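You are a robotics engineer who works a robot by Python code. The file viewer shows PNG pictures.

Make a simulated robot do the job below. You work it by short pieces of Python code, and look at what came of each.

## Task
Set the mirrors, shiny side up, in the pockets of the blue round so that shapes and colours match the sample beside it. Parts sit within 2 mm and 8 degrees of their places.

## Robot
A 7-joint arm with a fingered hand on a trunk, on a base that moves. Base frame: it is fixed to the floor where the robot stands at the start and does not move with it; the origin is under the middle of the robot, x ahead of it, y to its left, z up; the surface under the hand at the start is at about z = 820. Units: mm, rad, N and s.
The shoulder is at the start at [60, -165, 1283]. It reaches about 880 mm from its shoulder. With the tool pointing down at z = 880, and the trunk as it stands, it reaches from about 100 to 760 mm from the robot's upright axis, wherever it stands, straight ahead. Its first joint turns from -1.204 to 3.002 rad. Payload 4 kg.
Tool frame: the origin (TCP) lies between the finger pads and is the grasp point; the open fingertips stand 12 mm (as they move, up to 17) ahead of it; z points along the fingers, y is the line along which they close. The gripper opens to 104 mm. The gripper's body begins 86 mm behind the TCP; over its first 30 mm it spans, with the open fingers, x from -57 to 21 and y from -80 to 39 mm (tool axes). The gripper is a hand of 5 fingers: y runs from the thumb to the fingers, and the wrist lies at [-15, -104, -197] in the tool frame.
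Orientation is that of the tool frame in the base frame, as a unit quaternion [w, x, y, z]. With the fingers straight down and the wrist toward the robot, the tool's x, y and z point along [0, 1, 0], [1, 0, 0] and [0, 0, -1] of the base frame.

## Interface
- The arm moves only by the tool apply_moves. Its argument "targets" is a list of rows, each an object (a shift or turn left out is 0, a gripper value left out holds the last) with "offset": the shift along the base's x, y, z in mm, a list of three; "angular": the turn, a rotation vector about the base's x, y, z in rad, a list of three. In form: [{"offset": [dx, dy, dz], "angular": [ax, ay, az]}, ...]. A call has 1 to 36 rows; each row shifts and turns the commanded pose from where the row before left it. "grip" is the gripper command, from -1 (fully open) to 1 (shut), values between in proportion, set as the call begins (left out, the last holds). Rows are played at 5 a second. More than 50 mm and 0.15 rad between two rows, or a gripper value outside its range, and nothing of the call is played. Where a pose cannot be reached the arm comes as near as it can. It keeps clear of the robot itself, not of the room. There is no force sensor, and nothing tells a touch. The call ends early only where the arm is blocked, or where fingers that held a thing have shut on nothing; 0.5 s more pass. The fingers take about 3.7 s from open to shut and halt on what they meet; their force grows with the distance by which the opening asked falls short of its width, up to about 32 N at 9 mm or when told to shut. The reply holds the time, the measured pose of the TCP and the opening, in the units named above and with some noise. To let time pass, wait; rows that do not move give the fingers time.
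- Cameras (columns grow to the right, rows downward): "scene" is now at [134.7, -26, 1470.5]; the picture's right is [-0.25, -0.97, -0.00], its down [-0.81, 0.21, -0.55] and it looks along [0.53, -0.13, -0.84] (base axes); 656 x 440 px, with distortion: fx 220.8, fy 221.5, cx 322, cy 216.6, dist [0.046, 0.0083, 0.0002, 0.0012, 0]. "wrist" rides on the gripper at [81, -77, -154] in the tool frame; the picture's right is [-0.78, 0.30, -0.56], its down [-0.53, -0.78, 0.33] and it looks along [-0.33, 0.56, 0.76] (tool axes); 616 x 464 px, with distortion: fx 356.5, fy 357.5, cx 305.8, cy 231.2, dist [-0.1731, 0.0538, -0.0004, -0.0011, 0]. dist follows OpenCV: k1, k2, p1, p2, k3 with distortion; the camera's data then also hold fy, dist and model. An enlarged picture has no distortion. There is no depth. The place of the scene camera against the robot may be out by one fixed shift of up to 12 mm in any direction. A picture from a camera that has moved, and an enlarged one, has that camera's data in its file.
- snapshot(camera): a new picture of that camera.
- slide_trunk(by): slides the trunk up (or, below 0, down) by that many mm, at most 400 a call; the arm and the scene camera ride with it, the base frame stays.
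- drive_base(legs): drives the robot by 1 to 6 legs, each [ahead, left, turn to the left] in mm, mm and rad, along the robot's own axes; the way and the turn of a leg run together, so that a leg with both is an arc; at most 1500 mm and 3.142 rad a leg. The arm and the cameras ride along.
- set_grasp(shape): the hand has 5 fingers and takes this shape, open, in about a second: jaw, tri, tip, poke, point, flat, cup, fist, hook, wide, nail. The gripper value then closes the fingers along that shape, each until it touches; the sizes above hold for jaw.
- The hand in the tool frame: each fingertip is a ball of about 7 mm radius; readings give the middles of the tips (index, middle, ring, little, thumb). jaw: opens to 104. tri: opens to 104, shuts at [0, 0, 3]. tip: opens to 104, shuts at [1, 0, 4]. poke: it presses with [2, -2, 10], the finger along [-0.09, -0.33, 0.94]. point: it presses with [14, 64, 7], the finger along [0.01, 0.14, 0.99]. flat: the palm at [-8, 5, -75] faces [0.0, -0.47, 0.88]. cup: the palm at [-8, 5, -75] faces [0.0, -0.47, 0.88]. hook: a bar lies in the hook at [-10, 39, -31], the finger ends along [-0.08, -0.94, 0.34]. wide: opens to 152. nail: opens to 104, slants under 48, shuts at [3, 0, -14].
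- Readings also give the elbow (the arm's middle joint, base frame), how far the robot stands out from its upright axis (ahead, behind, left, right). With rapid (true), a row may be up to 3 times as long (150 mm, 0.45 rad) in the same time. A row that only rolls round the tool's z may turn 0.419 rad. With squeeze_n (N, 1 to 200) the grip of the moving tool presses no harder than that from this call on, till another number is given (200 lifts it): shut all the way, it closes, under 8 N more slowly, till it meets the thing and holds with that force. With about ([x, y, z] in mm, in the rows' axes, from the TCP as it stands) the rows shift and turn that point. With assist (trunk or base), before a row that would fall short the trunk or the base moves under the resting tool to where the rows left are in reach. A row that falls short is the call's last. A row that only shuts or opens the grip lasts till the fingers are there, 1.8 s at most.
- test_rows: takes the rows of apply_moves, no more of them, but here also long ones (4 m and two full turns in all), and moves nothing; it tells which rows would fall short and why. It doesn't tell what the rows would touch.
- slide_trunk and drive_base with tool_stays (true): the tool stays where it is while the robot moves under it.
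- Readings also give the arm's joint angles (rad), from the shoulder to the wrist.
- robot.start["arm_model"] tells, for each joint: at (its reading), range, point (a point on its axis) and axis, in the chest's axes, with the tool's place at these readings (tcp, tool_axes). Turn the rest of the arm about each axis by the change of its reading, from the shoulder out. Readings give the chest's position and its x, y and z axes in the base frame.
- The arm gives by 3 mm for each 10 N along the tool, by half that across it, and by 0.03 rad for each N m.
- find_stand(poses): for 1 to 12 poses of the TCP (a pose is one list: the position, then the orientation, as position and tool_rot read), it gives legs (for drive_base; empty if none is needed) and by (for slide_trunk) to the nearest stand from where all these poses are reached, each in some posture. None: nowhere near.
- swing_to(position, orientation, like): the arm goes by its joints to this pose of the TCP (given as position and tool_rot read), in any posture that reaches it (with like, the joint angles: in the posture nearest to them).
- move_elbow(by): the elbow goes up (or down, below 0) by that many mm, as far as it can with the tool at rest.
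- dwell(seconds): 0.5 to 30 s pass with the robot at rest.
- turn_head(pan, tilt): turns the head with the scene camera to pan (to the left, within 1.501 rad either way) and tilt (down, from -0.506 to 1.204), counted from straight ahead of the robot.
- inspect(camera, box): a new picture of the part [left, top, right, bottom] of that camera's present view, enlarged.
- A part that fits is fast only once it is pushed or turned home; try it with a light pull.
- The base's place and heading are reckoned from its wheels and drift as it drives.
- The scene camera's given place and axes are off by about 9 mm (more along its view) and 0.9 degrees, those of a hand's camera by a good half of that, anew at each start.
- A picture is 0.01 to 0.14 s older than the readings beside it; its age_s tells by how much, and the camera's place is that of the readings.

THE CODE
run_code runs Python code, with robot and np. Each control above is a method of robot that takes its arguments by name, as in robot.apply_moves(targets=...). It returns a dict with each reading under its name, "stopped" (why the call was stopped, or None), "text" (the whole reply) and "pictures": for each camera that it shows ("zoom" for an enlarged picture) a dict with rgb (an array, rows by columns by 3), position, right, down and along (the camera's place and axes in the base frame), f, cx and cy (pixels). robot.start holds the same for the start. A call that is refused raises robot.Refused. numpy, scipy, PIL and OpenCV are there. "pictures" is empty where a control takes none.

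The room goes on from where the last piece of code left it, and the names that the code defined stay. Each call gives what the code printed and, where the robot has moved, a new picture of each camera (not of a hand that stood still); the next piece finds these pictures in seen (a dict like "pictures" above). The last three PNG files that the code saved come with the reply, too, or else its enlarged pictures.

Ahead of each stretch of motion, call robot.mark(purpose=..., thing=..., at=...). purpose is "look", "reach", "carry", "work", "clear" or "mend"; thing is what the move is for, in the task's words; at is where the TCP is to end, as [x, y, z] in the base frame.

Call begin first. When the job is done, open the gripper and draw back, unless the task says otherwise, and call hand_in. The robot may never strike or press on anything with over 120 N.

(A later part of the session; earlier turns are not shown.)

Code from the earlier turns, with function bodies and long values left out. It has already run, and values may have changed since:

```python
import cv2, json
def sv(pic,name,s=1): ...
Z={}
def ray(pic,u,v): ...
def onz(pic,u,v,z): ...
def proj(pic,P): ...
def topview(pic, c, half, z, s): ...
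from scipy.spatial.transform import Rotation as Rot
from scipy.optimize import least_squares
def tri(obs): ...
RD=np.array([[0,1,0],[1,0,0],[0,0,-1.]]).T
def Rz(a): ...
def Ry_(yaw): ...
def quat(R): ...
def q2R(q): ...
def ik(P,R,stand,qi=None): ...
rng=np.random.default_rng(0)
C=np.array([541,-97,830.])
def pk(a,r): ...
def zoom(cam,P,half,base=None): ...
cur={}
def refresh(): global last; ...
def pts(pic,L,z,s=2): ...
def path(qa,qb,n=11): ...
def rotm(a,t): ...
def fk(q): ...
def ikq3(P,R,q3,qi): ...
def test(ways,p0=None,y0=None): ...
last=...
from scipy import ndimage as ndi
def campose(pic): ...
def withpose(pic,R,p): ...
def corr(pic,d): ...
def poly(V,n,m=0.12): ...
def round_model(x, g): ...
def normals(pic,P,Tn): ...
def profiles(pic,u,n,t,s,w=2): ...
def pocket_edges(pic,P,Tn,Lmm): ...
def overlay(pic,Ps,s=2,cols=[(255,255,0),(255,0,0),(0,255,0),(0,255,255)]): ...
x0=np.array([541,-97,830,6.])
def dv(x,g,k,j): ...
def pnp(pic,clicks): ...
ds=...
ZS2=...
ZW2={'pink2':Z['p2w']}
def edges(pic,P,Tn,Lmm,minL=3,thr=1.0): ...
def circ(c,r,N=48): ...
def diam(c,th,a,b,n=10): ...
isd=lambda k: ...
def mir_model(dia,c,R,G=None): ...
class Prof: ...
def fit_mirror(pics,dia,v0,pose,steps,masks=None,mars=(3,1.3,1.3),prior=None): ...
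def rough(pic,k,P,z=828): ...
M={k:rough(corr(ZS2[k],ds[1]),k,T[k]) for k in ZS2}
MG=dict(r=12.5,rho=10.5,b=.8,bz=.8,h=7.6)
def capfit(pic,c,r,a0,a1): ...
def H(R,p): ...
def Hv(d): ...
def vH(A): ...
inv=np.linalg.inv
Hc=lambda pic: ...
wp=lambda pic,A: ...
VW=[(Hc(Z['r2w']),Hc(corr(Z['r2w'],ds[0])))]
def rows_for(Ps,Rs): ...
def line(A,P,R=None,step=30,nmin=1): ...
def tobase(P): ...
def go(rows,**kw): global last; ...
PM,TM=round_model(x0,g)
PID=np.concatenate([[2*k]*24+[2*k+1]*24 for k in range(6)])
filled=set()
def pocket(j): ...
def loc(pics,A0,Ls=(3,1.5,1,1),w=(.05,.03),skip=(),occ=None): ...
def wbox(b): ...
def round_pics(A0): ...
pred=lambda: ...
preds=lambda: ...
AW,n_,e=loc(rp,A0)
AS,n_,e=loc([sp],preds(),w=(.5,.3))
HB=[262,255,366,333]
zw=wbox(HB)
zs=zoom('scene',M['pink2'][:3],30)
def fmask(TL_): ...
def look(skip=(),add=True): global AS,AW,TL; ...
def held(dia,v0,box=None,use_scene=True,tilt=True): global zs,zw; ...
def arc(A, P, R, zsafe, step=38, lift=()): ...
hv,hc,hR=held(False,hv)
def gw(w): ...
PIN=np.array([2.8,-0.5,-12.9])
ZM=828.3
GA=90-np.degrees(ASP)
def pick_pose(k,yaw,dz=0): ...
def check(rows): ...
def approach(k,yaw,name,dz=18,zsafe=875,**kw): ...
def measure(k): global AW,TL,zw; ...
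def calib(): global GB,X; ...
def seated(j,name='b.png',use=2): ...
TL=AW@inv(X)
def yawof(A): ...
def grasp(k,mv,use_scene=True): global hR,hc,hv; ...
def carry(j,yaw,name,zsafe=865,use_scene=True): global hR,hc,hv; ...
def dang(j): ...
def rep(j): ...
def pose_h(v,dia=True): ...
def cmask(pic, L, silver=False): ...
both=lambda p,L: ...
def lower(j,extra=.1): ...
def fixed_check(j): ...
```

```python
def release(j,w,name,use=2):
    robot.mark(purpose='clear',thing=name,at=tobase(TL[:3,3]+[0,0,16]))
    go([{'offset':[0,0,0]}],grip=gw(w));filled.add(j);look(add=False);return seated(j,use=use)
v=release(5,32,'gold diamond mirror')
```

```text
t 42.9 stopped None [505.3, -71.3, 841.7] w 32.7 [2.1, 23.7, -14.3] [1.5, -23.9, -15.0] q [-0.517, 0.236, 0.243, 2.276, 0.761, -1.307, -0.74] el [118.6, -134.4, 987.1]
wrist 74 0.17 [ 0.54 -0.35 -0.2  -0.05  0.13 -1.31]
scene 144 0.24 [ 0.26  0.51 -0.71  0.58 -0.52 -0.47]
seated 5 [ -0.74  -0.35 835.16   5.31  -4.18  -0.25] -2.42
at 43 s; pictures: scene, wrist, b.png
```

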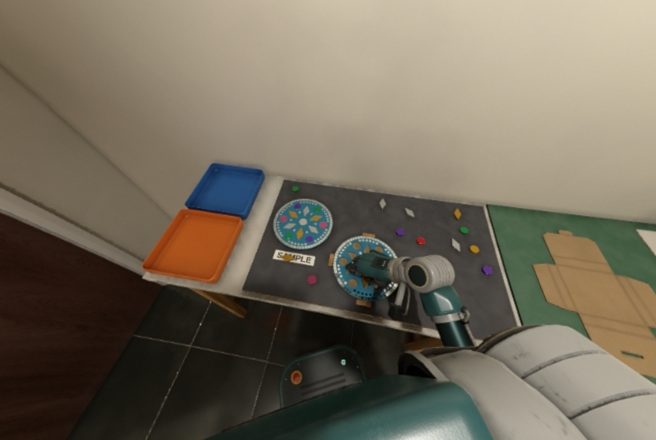

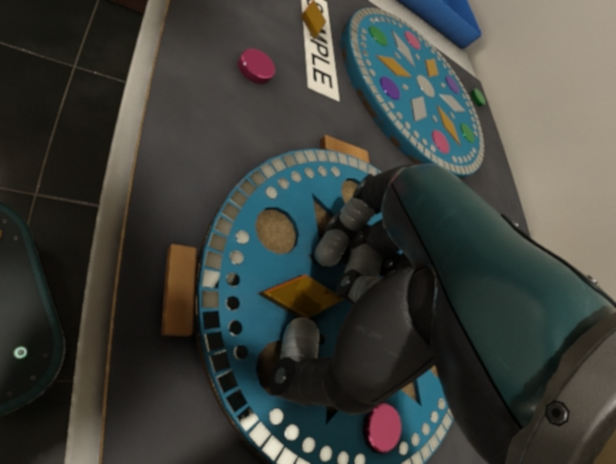

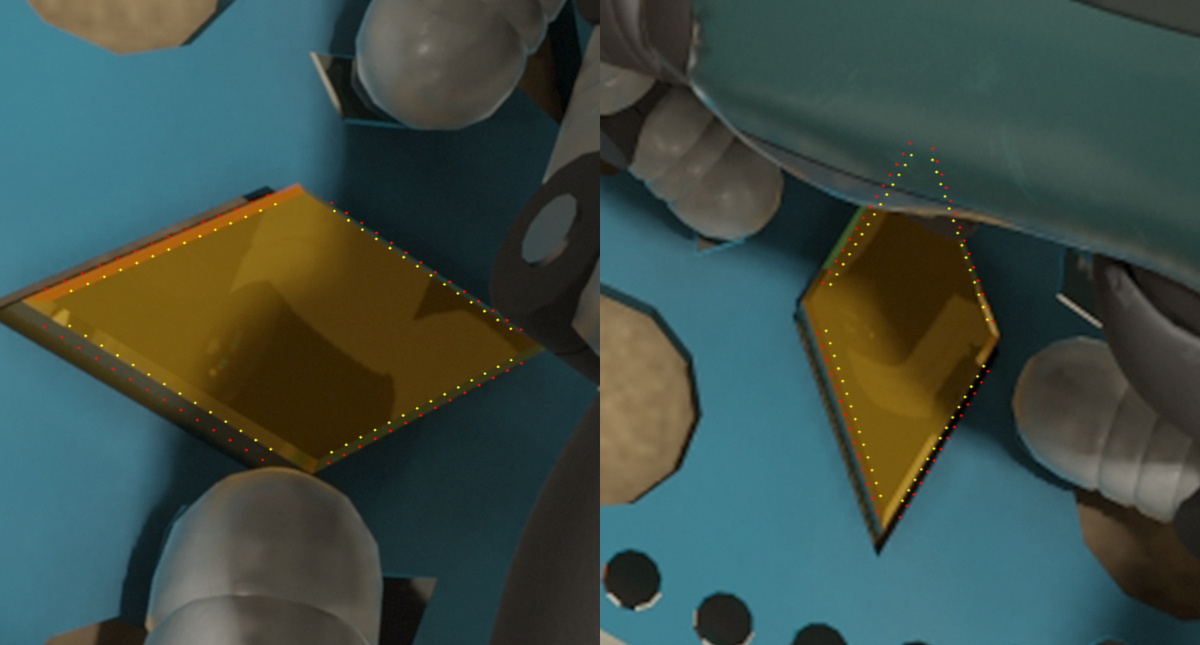

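```python
def seated(j,name='b.png',use=2,ns=8,only_scene=False):
    dia=j%2==1;P=pocket(j)+[0,0,4]
    u=proj(wp(cur['wrist'],AW),P);pics=[]
    if not only_scene and 20<u[0]<380 and 20<u[1]<440 and (P-AW[:3,3])@AW[:3,2]>50:
        hw=70 if dia else 52;u=np.clip(u,[hw,hw*.75],[616-hw,464-hw*.75]);pics.append(wp(wbox([u[0]-hw,u[1]-hw*.75,u[0]+hw,u[1]+hw*.75]),AW))
    pics.append(wp(zoom('scene',np.array(tobase(P))-[0,0,15],30),AS))
    def pose(v):
        G=dict(MG);G['h']=v[6]
        return np.r_[P[:2]+v[:2],v[2]],Rot.from_rotvec(np.radians([v[3],v[4],0])).as_matrix()@Rz(np.radians(6+30*j+v[5]*dia)),G
    o=[fit_mirror(pics[:use],dia,np.array([0,0,834.1,0,0,0,5])+(i>0)*rng.normal(size=7)*[.3,.3,.6,1.5,1.5,.5,.3],pose,[.6,.6,.6,2,2,2,.5],masks=fmask(TL),mars=(1.3,1.3),prior=lambda w:(w[3]**2+w[4]**2)*.1+(w[6]-5)**2+w[5]**2*.01) for i in range(ns)]
    o.sort(key=lambda x:x[1]);v,c=o[0]
    for a,b in o[:3]:print('seated',j,a.round(2),round(b,3))
    L=list(mir_model(dia,*pose(v))[0][:2]);ims=[]
    for p in pics:
        u=proj(p,P)*2;ims.append(cv2.getRectSubPix(overlay(p,L),(900,760),(float(np.clip(u[0],450,780)),float(np.clip(u[1],380,505)))))
    sv((np.hstack(ims)/255.)**.7*255,name,.8);return v
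v=seated(5)
```

```text
seated 5 [ -0.75  -0.4  835.09   6.93  -5.16  -0.24   5.87] -2.498
seated 5 [ -0.77  -0.4  835.13   7.12  -5.2   -0.32   5.84] -2.488
seated 5 [  0.66  -0.38 834.18   1.72  -0.9   -0.49   6.64] -2.445
at 43 s; pictures: b.png
```

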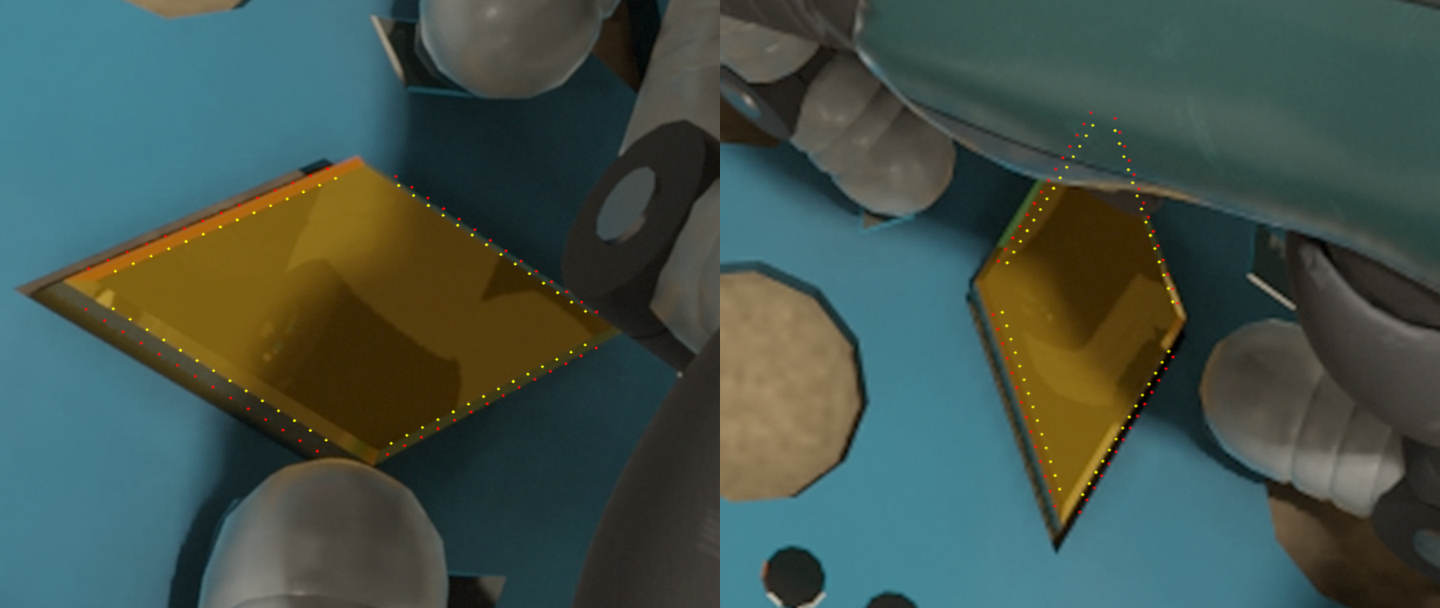

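```python
def deco(p):
    # p: Rdot,step,rdot,h,rcentre,Rsmall,a,b
    Ps=[];Ts=[]
    for k in range(6):
        for i in np.arange(6)-2.5:
            P,Tn=circ(Rz(np.radians(36+60*k+i*p[1]))@[p[0],0,0],p[2],10);Ps.append(P);Ts.append(Tn)
        P,Tn=diam(Rz(np.radians(6+60*k))@[p[5],0,0],6+60*k,p[6],p[7],3);P,Tn=P[1::3],Tn[1::3];Ps.append(P);Ts.append(Tn)
    P,Tn=circ(np.zeros(3),p[4],24);Ps.append(P);Ts.append(Tn)
    return np.vstack(Ps)+x0[:3],np.vstack(Ts)
def raise_(P,Tn,pos,h):
    n=np.c_[Tn[:,1],-Tn[:,0]];far=((pos[:2]-P[:,:2])*n).sum(1)<0;return P+np.outer(far,[0,0,h])
ps=[corr(Z['r2w'],ds[0]),corr(Z['r2s'],ds[1])]
for uv in [(571,113),(613,110),(659,111),(703,119),(746,131),(789,148),(579,273)]:
    q=onz(ps[1],uv[0]/2-.25,uv[1]/2-.25,830.5)-C;print(np.hypot(*q[:2]).round(2),np.degrees(np.arctan2(q[1],q[0])).round(2))
dp=np.array([82,7.7,3.4,.7,13.3,43.5,5.3,3.2])
for L in [2.2,1.5,1,1]:
    P,Tn=deco(dp);E=[pocket_edges(p,raise_(P,Tn,p['position'],dp[3]),Tn,L) for p in ps]
    def f(v):
        P,Tn=deco(v);return np.concatenate([(((proj(p,raise_(P,Tn,p['position'],v[3]))-m)*n).sum(1))[ok] for p,(m,n,ok) in zip(ps,E)])
    s=least_squares(f,dp,loss='soft_l1',f_scale=.3);dp=s.x;print(dp.round(2),len(s.fun),np.median(np.abs(s.fun)).round(2))
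sv(overlay(ps[0],[raise_(*deco(dp),ps[0]['position'],dp[3])]),'a.png')
```

```text
85.15 -5.4
85.16 -12.64
85.5 -20.46
85.28 -27.92
85.31 -35.3
85.41 -42.87
42.79 5.77
[84.99  7.54  2.28  0.71 13.22 43.02 18.03 -4.42] 391 0.61
[85.43  7.5   3.15  0.53 13.25 43.02 18.03 -4.42] 726 0.24
[85.52  7.5   3.26  0.42 13.28 43.02 18.03 -4.42] 738 0.2
[85.53  7.5   3.27  0.41 13.27 43.02 18.03 -4.42] 737 0.24
at 43 s; pictures: a.png
```

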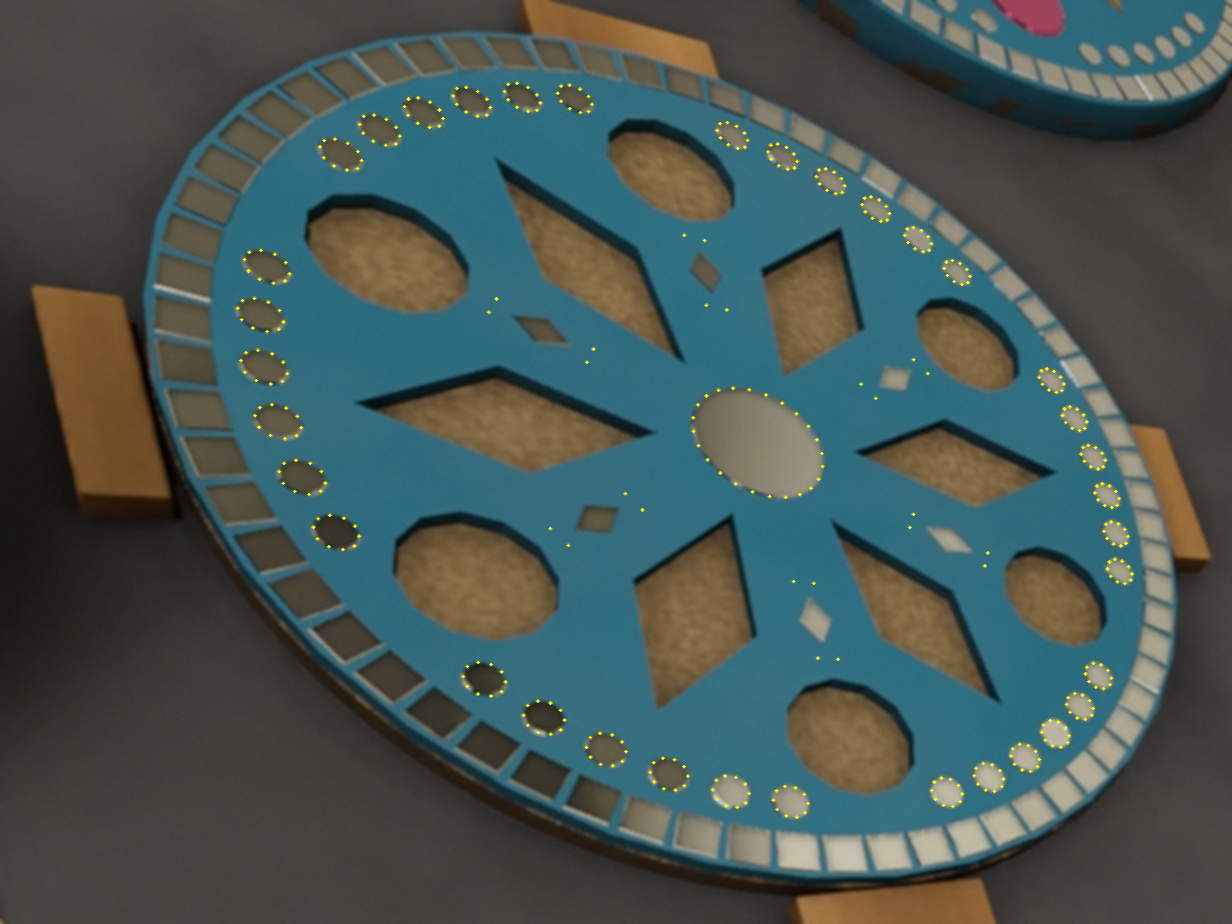

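```python
dp[6:]=[5.2,3.2]
for L in [1.5,1,1]:
    P,Tn=deco(dp);E=[pocket_edges(p,raise_(P,Tn,p['position'],dp[3]),Tn,L) for p in ps]
    s=least_squares(f,dp,loss='soft_l1',f_scale=.3);dp=s.x
print(dp.round(2),len(s.fun),np.median(np.abs(s.fun)).round(2))
DP,DT=deco(dp)
HANDW=np.array([(616,300),(440,158),(395,162),(350,180),(310,240),(278,270),(262,380),(285,410),(360,420),(425,395),(480,464),(616,464)],np.float32)
def vis_w(A,P):
    u=proj(wp(cur['wrist'],A),P);d=P-A[:3,3];cs=d@A[:3,2]/np.linalg.norm(d,axis=1)
    return u,(u[:,0]>0)&(u[:,0]<616)&(u[:,1]>0)&(u[:,1]<464)&(cs>.6)&np.array([cv2.pointPolygonTest(HANDW,(float(a),float(b)),False)<0 for a,b in u])
def loc(pics,A0,Ls=(2.5,1.5,1,1),w=(.05,.03),skip=()):
    A=A0.copy();use=~np.isin(PID,list(filled)+list(skip))
    P=np.vstack([PM[use],raise_(DP,DT,A0[:3,3],dp[3])]);Tn=np.vstack([TM[use],DT])
    if pics[0]['rgb'].shape[1]==616: ok=vis_w(A0,P)[1];P=P[ok];Tn=Tn[ok]
    for L in Ls:
        E=[pocket_edges(wp(p,A),P,Tn,L) for p in pics]
        def f(d):
            B=A@Hv(d);o=[(((proj(wp(p,B),P)-m)*n).sum(1))[ok] for p,(m,n,ok) in zip(pics,E)]
            return np.concatenate(o+[vH(inv(A0)@B)*np.repeat(w,3)])
        s=least_squares(f,np.zeros(6),loss='cauchy' if L<2 else 'soft_l1',f_scale=.4);A=A@Hv(s.x)
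    r=s.fun[:-6];return A,len(r),(np.mean(np.minimum(np.abs(r),2)) if len(r) else 0)
def round_pics(A0):
    u,ok=vis_w(A0,np.vstack([PM,DP]))
    if ok.sum()<30: return []
    lo=np.maximum(u[ok].min(0)-8,0);hi=np.minimum(u[ok].max(0)+8,[616,464])
    if hi[1]-lo[1]>220:
        mid=(lo[1]+hi[1])/2;o=[]
        for k in (ok&(u[:,1]<mid),ok&(u[:,1]>=mid)): o.append(wbox([*np.maximum(u[k].min(0)-8,0),*np.minimum(u[k].max(0)+8,[616,464])]))
        return o
    return [wbox([*lo,*hi])]
T1=TL.copy();look(add=True);print(vH(inv(T1)@TL).round(2))
pw=corr(ZW2['silv1'],ds[0]);a=onz(pw,945-616,0,820.3);b=onz(pw,1136-616,455,820.3);tt=(a-b)/np.linalg.norm(a-b);nn=np.array([tt[1],-tt[0],0]);print('normal',nn,'mat edge',a@nn)
ps0=corr(ZS2['green1'],ds[1]);sv(np.hstack([topview(corr(ZS2[k],ds[1]),M[k],90,817,3) for k in['green1','gold2']]),'a.png')
z=wp(zoom('scene',[680,-520,820],110),AS);im=topview(z,[680,-520],130,817,3.5);sv(im,'b.png')
for k in ['green1','silv1','silv2','gold2']:print(k,(a-M[k][:3])@nn)
z=wp(zoom('scene',np.array(last['position'])+[0,0,60],90),AS)
box=np.array([[x,y,zz] for x in[-58] for y in np.linspace(-50,40,10) for zz in(-130,-110,-90,-70)])
sv(overlay(z,[box@TL[:3,:3].T+TL[:3,3]]),'c.png')
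```

```text
[ 85.52   7.49   3.27   0.41  13.27 -38.63 168.16  47.79] 734 0.25
wrist 240 0.47 [ 0.48 -0.31 -0.06 -0.31  1.93 -1.93]
scene 436 0.22 [ 1.18  0.48 -0.54  0.45 -1.78 -0.38]
[-0.06  0.04  0.15 -0.26  1.79 -0.63]
normal [ 0.91301267 -0.40793119  0.        ] mat edge 837.67294124742
green1 45.242493215873175
silv1 55.31419837260005
silv2 78.77138923596195
gold2 54.19185017587403
at 43 s; pictures: a.png, b.png, c.png
```

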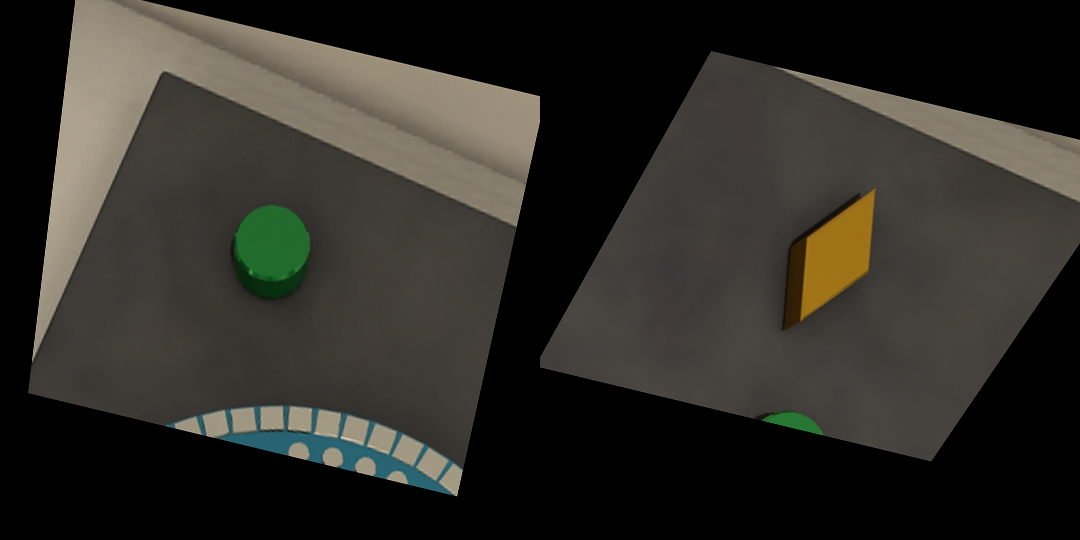

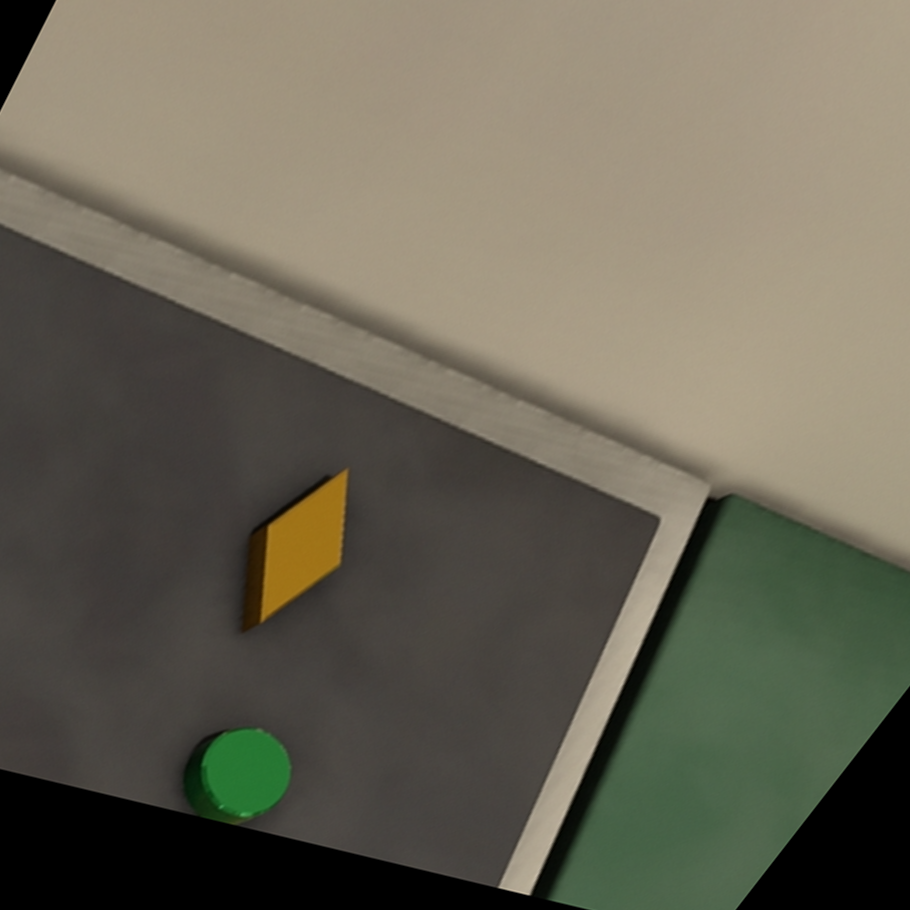

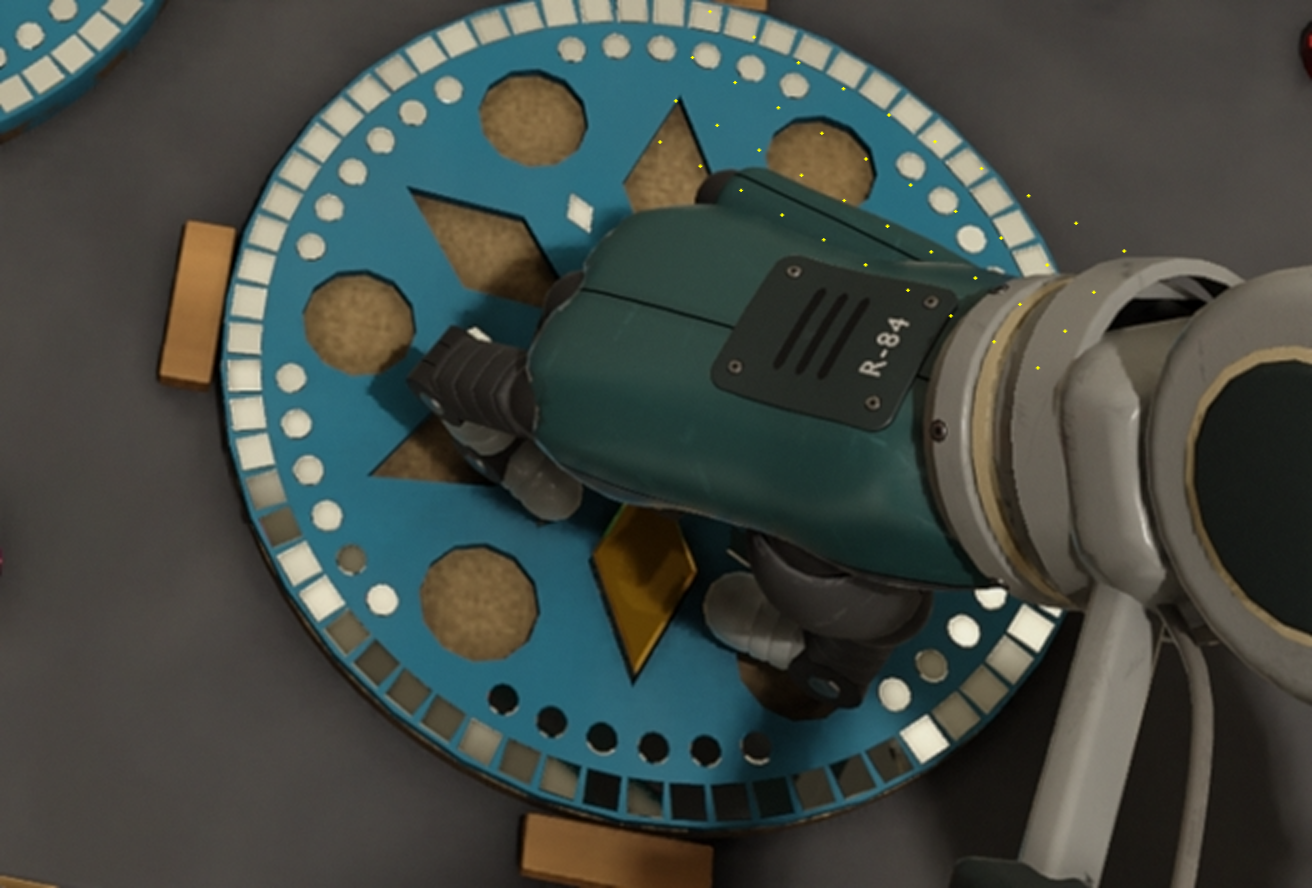

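```python
dp[5:]=[43,5.2,3.2];DP,DT=deco(dp);kk=np.abs(np.linalg.norm(DP[:,:2]-C[:2],axis=1)-43)>10;DP=DP[kk];DT=DT[kk]
VW.pop();look()
TILT=np.zeros(2)
def Rt_(yaw): return Ry_(np.radians(yaw))@Rot.from_rotvec(np.radians([-TILT[0],-TILT[1],0])).as_matrix()
def pick_pose(k,yaw,dz=0):
    R=Rt_(yaw);return np.r_[M[k][:2],ZM+dz]-R@PIN,R
def held(dia,v0,use_scene=True,ns=7,tw=.02,zfix=None):
    global zw,zs
    zw=wbox([245,240,385,345] if dia else HB);zs=zoom('scene',np.array(tobase((TL@np.r_[v0[:3],1])[:3]))-[0,0,15],30)
    pose=lambda v:pose_h(v,dia);pics=[wp(zw,AW),wp(zs,AS)];n=len(v0)
    pr=lambda w:((w[3:5]-TILT)**2).sum()*tw+(0 if zfix is None else ((pose(w)[0][2]-zfix)/.3)**2)
    o=[fit_mirror(pics[:1+use_scene],dia,v0+(i>1)*rng.normal(size=n)*[.4,.5,.5,2.5,2,.5][:n],pose,[1,1,1,4,4,3][:n],masks=fmask(TL),mars=(3,1.3,1.3) if i==0 else(1.3,1.3),prior=pr) for i in range(ns)]
    o.sort(key=lambda x:x[1]);v,c=o[0]
    for a,b in o[:4]: print('held',a.round(2),round(b,3),'world',pose(a)[0].round(2))
    cc,R=pose(v);print('normal',R[:,2].round(3),'angle %.2f'%np.degrees(np.arctan2(R[1,0],R[0,0])))
    L=list(mir_model(dia,cc,R)[0]);ims=[]
    for p in pics:
        u=proj(p,cc)*2;ims.append(cv2.getRectSubPix(overlay(p,L),(900,760),(float(np.clip(u[0],450,780)),float(np.clip(u[1],380,505)))))
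    sv((np.hstack(ims)/255.)**.7*255,'a.png',.85);return v,cc,R
def grasp(k,mv,use_scene=True):
    global hv,hc,hR
    tg=np.r_[mv[:2],(mv[2]+ZM)/2 if SEEN else mv[2]]-TL[:3,:3]@PIN
    go(line(TL,tg,step=10));go([{'offset':[0,0,0]}],grip=1,squeeze_n=5)
    n_=look(add=False);m=(inv(TL)@np.r_[mv[:3],1])[:3] if n_>80 else PIN.copy();m[1]=-.8
    hv,hc,hR=held(isd(k),np.r_[m,TILT,mv[3]-yawof(TL)][:5+isd(k)],use_scene=use_scene and n_>80,tw=.2)
def carry(j,yaw,name,zsafe=865,use_scene=True):
    global hv,hc,hR
    if j%2: y=6+30*j-hv[5];yaw=y+180*np.round((yaw-y)/180)
    R=Rt_(yaw);tg=pocket(j)+[0,0,12.5]-R@hv[:3]
    rows=arc(TL,tg,R,zsafe,lift=(5,8,8));check(rows+[{'offset':[0,0,-7]}])
    robot.mark(purpose='carry',thing=name,at=tobase(tg-[0,0,6]));go(rows)
    look(skip=[j]);hv,hc,hR=held(j%2==1,hv,use_scene=use_scene);rep(j)
def measure(k):
    global zw,TL,AW,SEEN
    SEEN=look()>80;dia=isd(k);u=proj(wp(cur['wrist'],AW),M[k][:3]);hw=66 if dia else 52
    zw=wp(wbox([u[0]-hw,u[1]-hw*.75,u[0]+hw,u[1]+hw*.75]),AW)
    zs=wp(zoom('scene',np.array(tobase(M[k][:3]))-[0,0,15],30),AS)
    pose=lambda v:(v[:3],Rz(np.radians(v[3]*dia)))
    o=[fit_mirror([zw],dia,M[k],pose,[1,1,1,2],masks=fmask(TL),mars=(5,3,1.3,1.3),prior=lambda w:((w[2]-ZM)/(.5 if SEEN else 1.5))**2)]
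    o+=[fit_mirror([zw],dia,o[0][0]+[dx,dy,0,0],pose,[1,1,1,2],masks=fmask(TL),mars=(1.3,1.3),prior=lambda w:((w[2]-ZM)/(.5 if SEEN else 1.5))**2) for dx,dy in[(.8,0),(-.8,0),(0,.8),(0,-.8)]]
    v,c=min(o,key=lambda x:x[1]);print(k,'was',M[k].round(2),'now',v.round(2),round(c,2),'pinch',(TL@np.r_[PIN,1])[:3].round(2),'yaw %.2f'%yawof(TL))
    L=list(mir_model(dia,*pose(v))[0]);ims=[]
    for p in (zw,zs):
        u=proj(p,v[:3])*2;ims.append(cv2.getRectSubPix(overlay(p,L),(900,760),(float(np.clip(u[0],450,780)),float(np.clip(u[1],380,505)))))
    sv((np.hstack(ims)/255.)**.75*255,'c.png',.75);return v
TILT=np.array([0,4.])
print(Rt_(40.6)@[0,0,-100]@nn)
r=approach('silv1',M['silv1'][3]+GA,'silver diamond mirror');mv=measure('silv1')
```

```text
wrist 216 0.56 [ 0.51 -0.27 -0.05 -0.19  2.25 -1.8 ]
scene 438 0.22 [ 1.22  0.43 -0.54  0.39 -1.84 -0.38]
-6.305256676914661
t 46.5 stopped None [757.6, -232.1, 848.2] w 32.7 [2.1, 23.7, -14.3] [1.5, -23.9, -15.0] q [0.293, 0.496, 0.164, 1.388, 0.894, -1.335, -0.958] el [370.6, -215.2, 1004.0]
scene 613 0.18 [ 1.51  0.37 -0.73  0.43 -2.31 -0.17]
silv1 was [ 751.93 -234.93  828.2   -24.59] now [ 751.58 -235.85  828.88  -25.89] -3.13 pinch [ 752.74 -234.16  846.17] yaw 40.34
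at 47 s; pictures: scene, wrist, c.png
```

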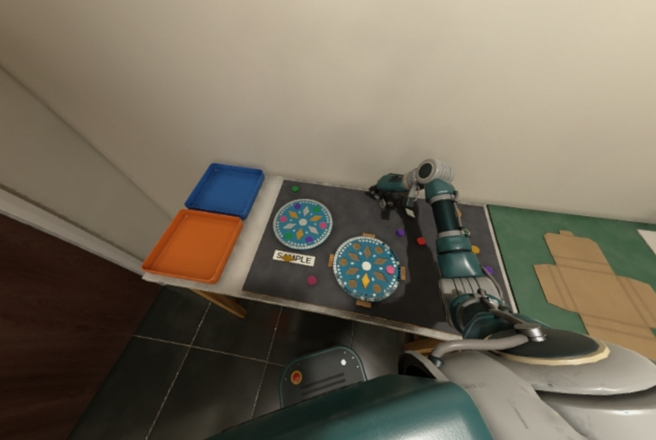

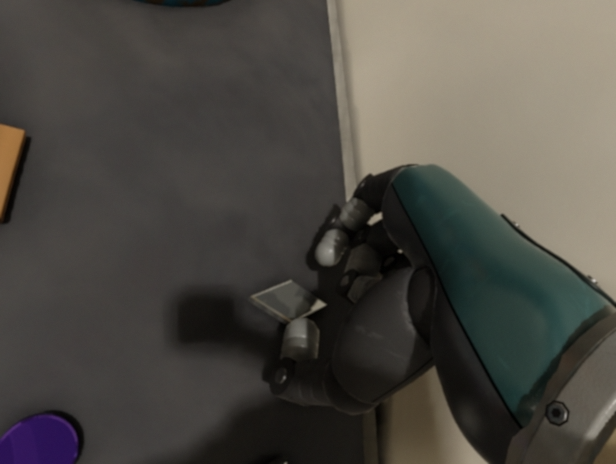

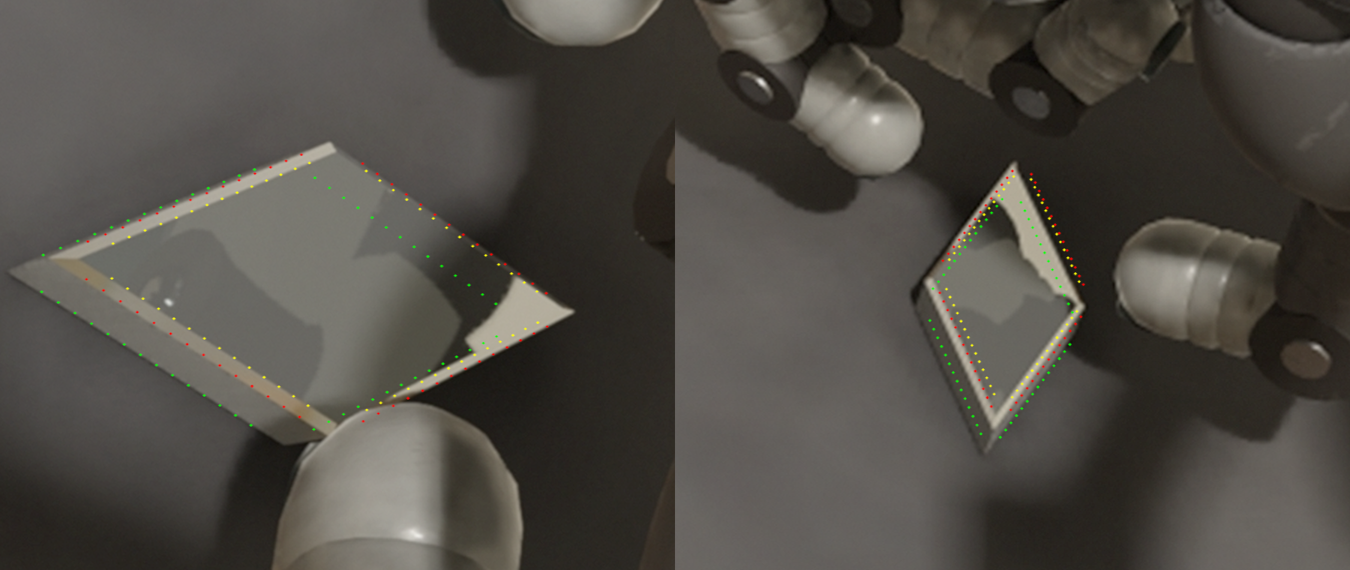

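```python
mv[2]=828.6
grasp('silv1',mv)
```

```text
t 47.4 stopped None [756.6, -233.3, 830.3] w 32.7 [2.1, 23.7, -14.3] [1.5, -23.9, -15.0] q [0.284, 0.487, 0.162, 1.347, 0.897, -1.3, -0.991] el [369.2, -210.2, 1002.2]
t 48.9 stopped None [755.9, -233.6, 832.2] w 15.4 [2.9, 15.0, -12.8] [3.0, -16.8, -15.2] q [0.286, 0.487, 0.162, 1.349, 0.897, -1.3, -0.991] el [369.3, -209.6, 1001.3]
scene 612 0.18 [ 1.4   0.51 -0.63  0.48 -2.11 -0.21]
held [  2.29  -0.08 -10.6   -1.58   2.47 -66.42] -3.145 world [ 751.42 -236.55  827.16]
held [  2.37  -0.17 -10.78  -1.58   2.67 -66.39] -3.099 world [ 751.3  -236.53  827.33]
held [  2.29  -0.09 -10.62  -1.61   2.54 -66.42] -3.097 world [ 751.41 -236.55  827.18]
held [  2.36  -0.17 -10.78  -1.56   2.66 -66.39] -3.095 world [ 751.3  -236.53  827.33]
normal [-0.03   0.007  1.   ] angle -25.91
at 49 s; pictures: scene, wrist, a.png
```

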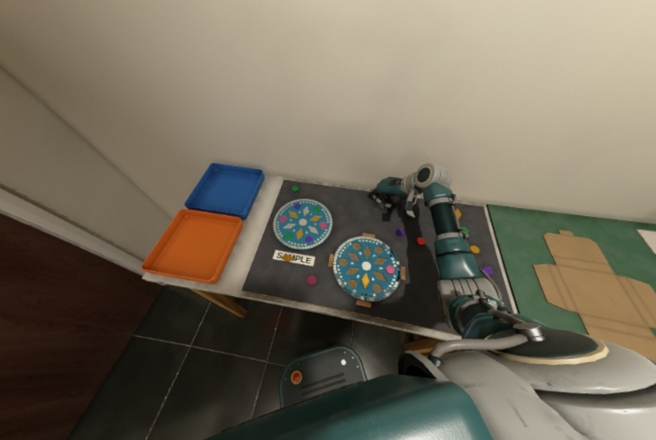

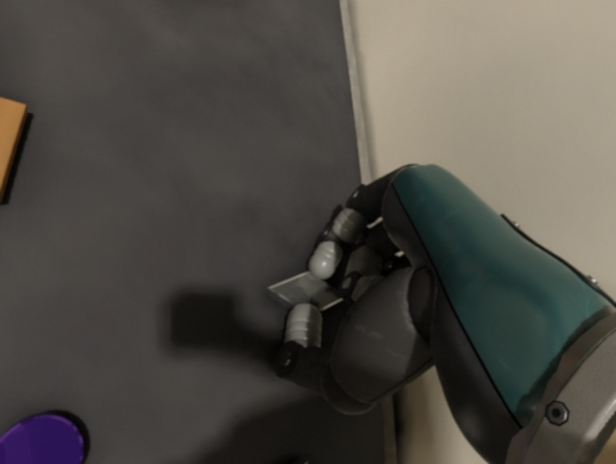

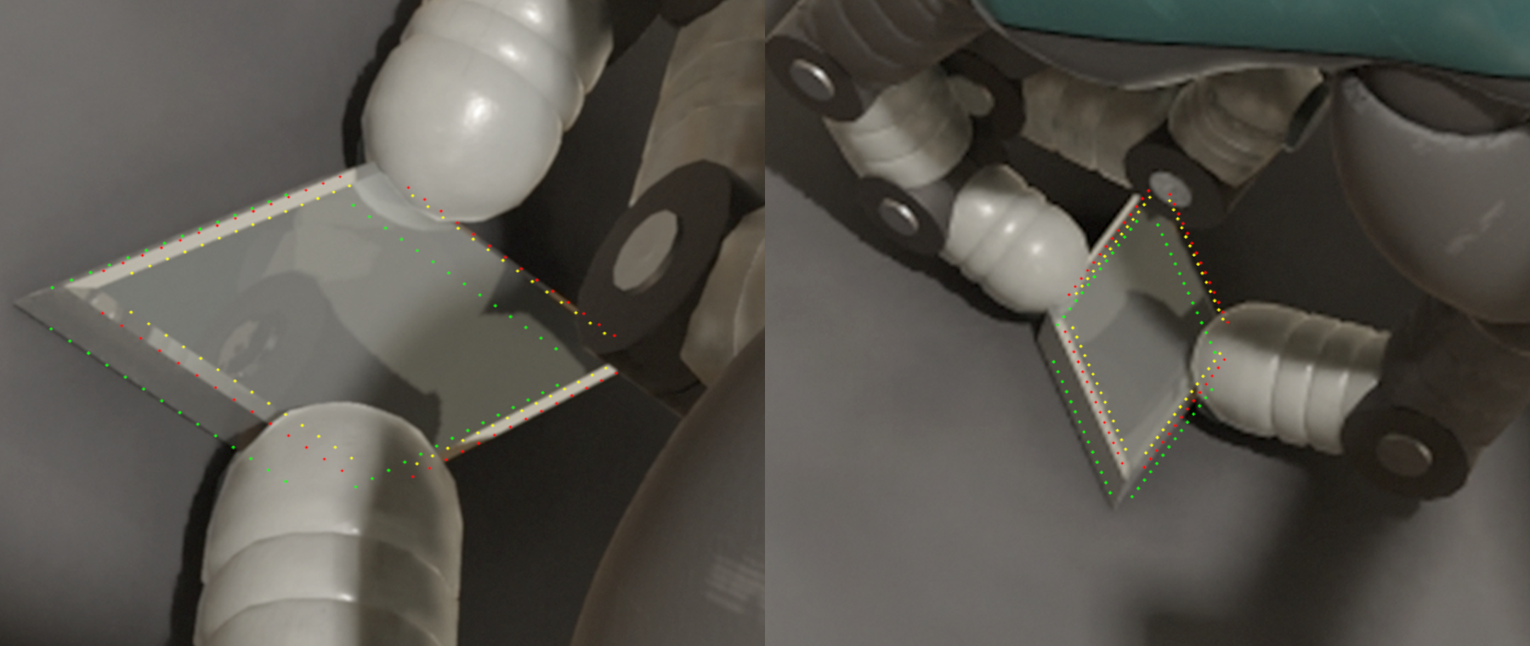

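```python
def refine_TL(k):
    # the round is not in the hand camera's view: tie the hand to the scene picture by the fingertips and the mirror
    global TL,AW,hv,hc,hR
    ps=wp(zs,AS);dia=isd(k);ftp=np.array(last['fingertips']);obs=[];ims=[]
    U=[proj(ps,(TL@np.r_[ftp[i],1])[:3]) for i in(0,4)]
    for i,rr,u,o in[(0,6.9,U[0],U[1]),(4,7.9,U[1],U[0])]:
        a=np.degrees(np.arctan2(*(o-u)[::-1]));sc=ps['f']/((TL[:3,3]-ps['position'])@ps['along'])
        c,im=capfit(ps,u,rr*sc,a-75,a+75);obs.append((i,c[:2]));ims.append(im)
    o=[fit_mirror([ps],dia,M[k][[0,1,3]]+rng.normal(size=3)*.5,lambda v:(np.r_[v[:2],ZM],Rz(np.radians(v[2]*dia))),[1,1,2],masks=fmask(TL)) for _ in range(4)]
    v,c=min(o,key=lambda x:x[1]);P=np.r_[v[:2],ZM];u0=proj(wp(zw,AW),hc)
    def f(d):
        A=H(np.eye(3),d);return np.concatenate([(proj(ps,(A@TL@np.r_[ftp[i],1])[:3])-c)/sc for i,c in obs]+[(proj(wp(zw,A@AW),P)-u0)/zw['f']*170*2])
    s=least_squares(f,np.zeros(3));A=H(np.eye(3),s.x);TL=A@TL;AW=A@AW;hv[:3]=(inv(TL)@np.r_[P,1])[:3];hv[3:5]=TILT
    print('shift',s.x.round(2),s.fun.round(2),'mirror',v.round(2),'in hand',hv.round(2));sv(np.hstack(ims),'b.png')
refine_TL('silv1')
```

```text
shift [0.17 1.42 1.05] [-0.17  0.08  0.05  0.68 -0.42  0.01] mirror [ 751.25 -235.03  -25.46] in hand [  2.58  -0.28 -10.71   0.     4.   -66.42]
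at 49 s; pictures: b.png
```

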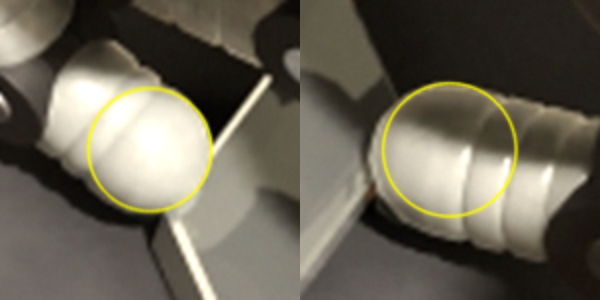

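```python
robot.mark(purpose='carry',thing='silver diamond mirror',at=tobase(pocket(11)-[0,0,6]))
r=go([{'offset':[0,0,z]} for z in (5,8,8)]);look();hv,hc,hR=held(True,hv,use_scene=False)
```

```text
t 50.0 stopped None [753.8, -233.8, 852.3] w 14.8 [2.9, 13.9, -13.3] [2.7, -17.1, -14.2] q [0.29, 0.504, 0.166, 1.4, 0.901, -1.34, -0.951] el [369.2, -218.2, 1002.4]
scene 612 0.18 [ 1.75  0.32 -0.73  0.4  -2.57  0.05]
held [  2.76  -0.85 -10.72  -3.08   1.39 -65.81] -3.154 world [ 750.19 -235.18  847.8 ]
held [  2.71  -0.8  -10.61  -3.08   1.3  -65.82] -3.154 world [ 750.26 -235.19  847.7 ]
held [  2.71  -0.8  -10.62  -3.11   1.31 -65.83] -3.153 world [ 750.26 -235.19  847.7 ]
held [  2.77  -0.86 -10.74  -3.02   1.38 -65.8 ] -3.152 world [ 750.17 -235.17  847.81]
normal [-0.062  0.003  0.998] angle -25.25
at 50 s; pictures: scene, wrist, a.png
```

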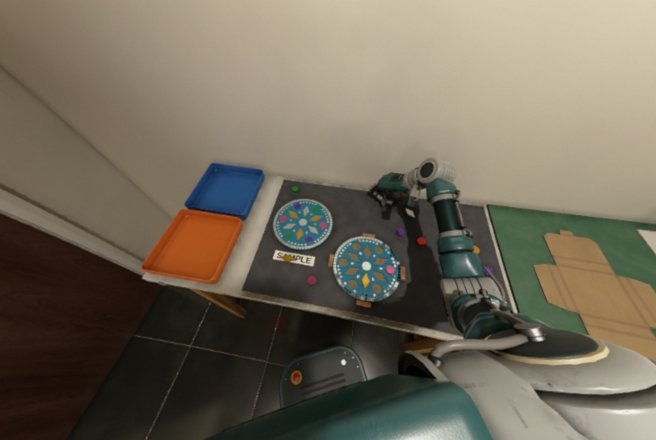

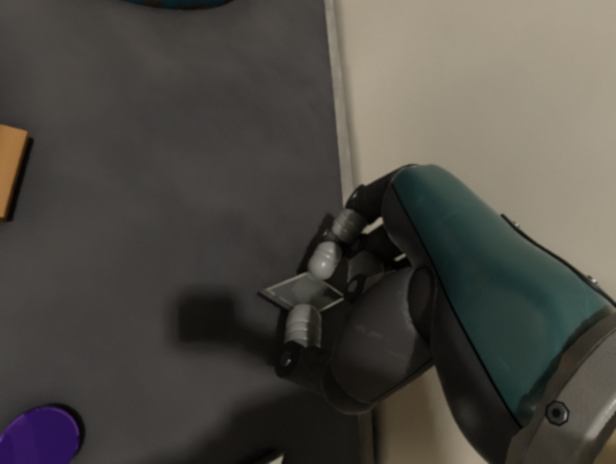

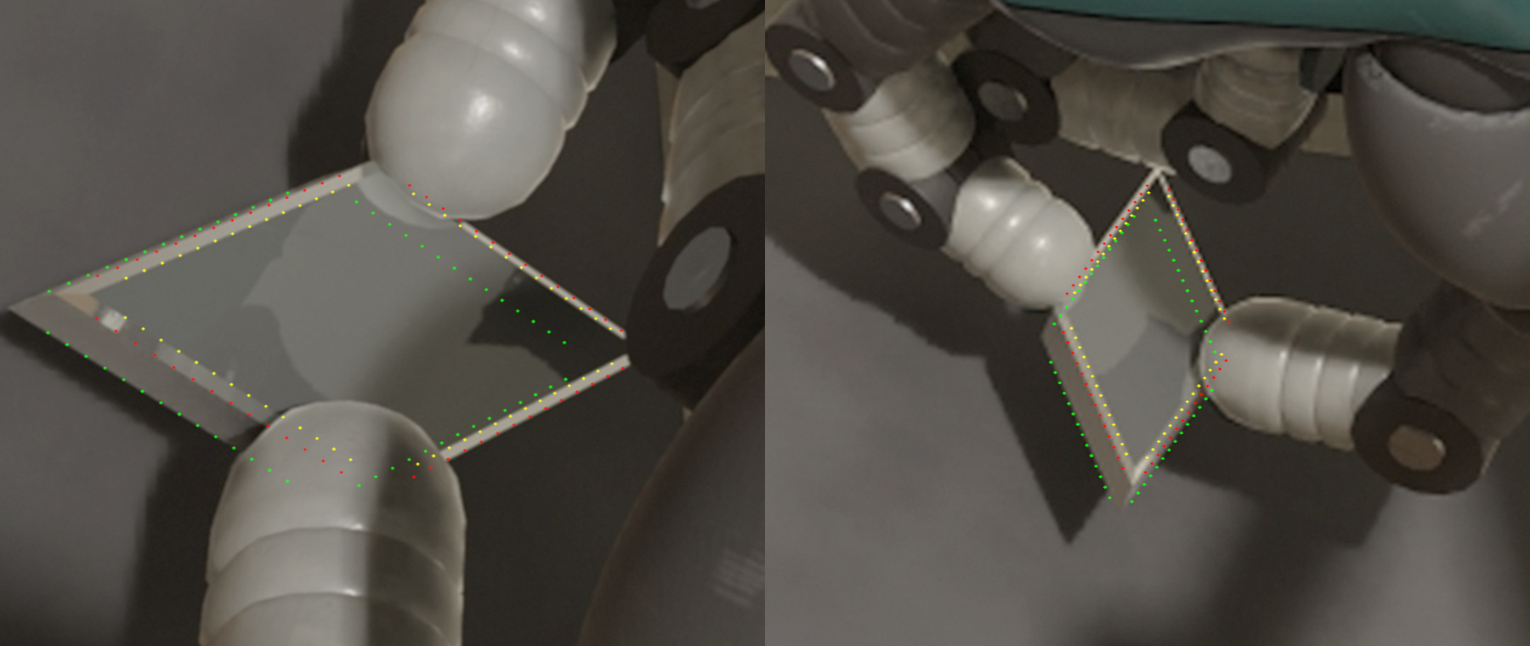

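```python
def carry(j,yaw,name,zsafe=865,use_scene=True,lift=(5,8,8)):
    global hv,hc,hR
    if j%2: y=6+30*j-hv[5];yaw=y+180*np.round((yaw-y)/180)
    R=Rt_(yaw);tg=pocket(j)+[0,0,12.5]-R@hv[:3]
    rows=arc(TL,tg,R,zsafe,lift=lift);check(rows+[{'offset':[0,0,-7]}])
    robot.mark(purpose='carry',thing=name,at=tobase(tg-[0,0,6]));go(rows)
    look(skip=[j]);hv,hc,hR=held(j%2==1,hv,use_scene=use_scene);rep(j)
TILT=np.array([-2.5,1.7]);TL[:3,3]+=[.2,.5,.5]
carry(11,41,'silver diamond mirror',zsafe=855,lift=())
```

```text
t 52.2 stopped None [590.1, -112.3, 847.6] w 14.8 [2.9, 13.9, -13.3] [2.7, -17.1, -14.2] q [-0.234, 0.358, 0.208, 2.077, 0.778, -1.393, -0.7] el [209.3, -173.5, 969.8]
wrist 459 0.43 [ 0.02  1.28 -0.26  1.37  2.02 -1.31]
scene 446 0.2 [ 1.62  0.33 -0.59  0.2  -2.42 -0.33]
held [  3.28  -1.25 -11.28  -3.21   0.26 -65.81] -2.696 world [ 583.26 -117.14  842.35]
held [  3.29  -1.25 -11.28  -3.28   0.25 -65.82] -2.685 world [ 583.25 -117.14  842.35]
held [  3.33  -1.26 -11.4   -3.32   0.51 -65.9 ] -2.681 world [ 583.22 -117.11  842.46]
held [  3.31  -1.25 -11.35  -3.33   0.41 -65.87] -2.679 world [ 583.24 -117.12  842.41]
normal [-0.029  0.007  1.   ] angle -23.90
to pocket [  0.7    1.01 -12.35] turn -0.10
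at 52 s; pictures: scene, wrist, a.png
```

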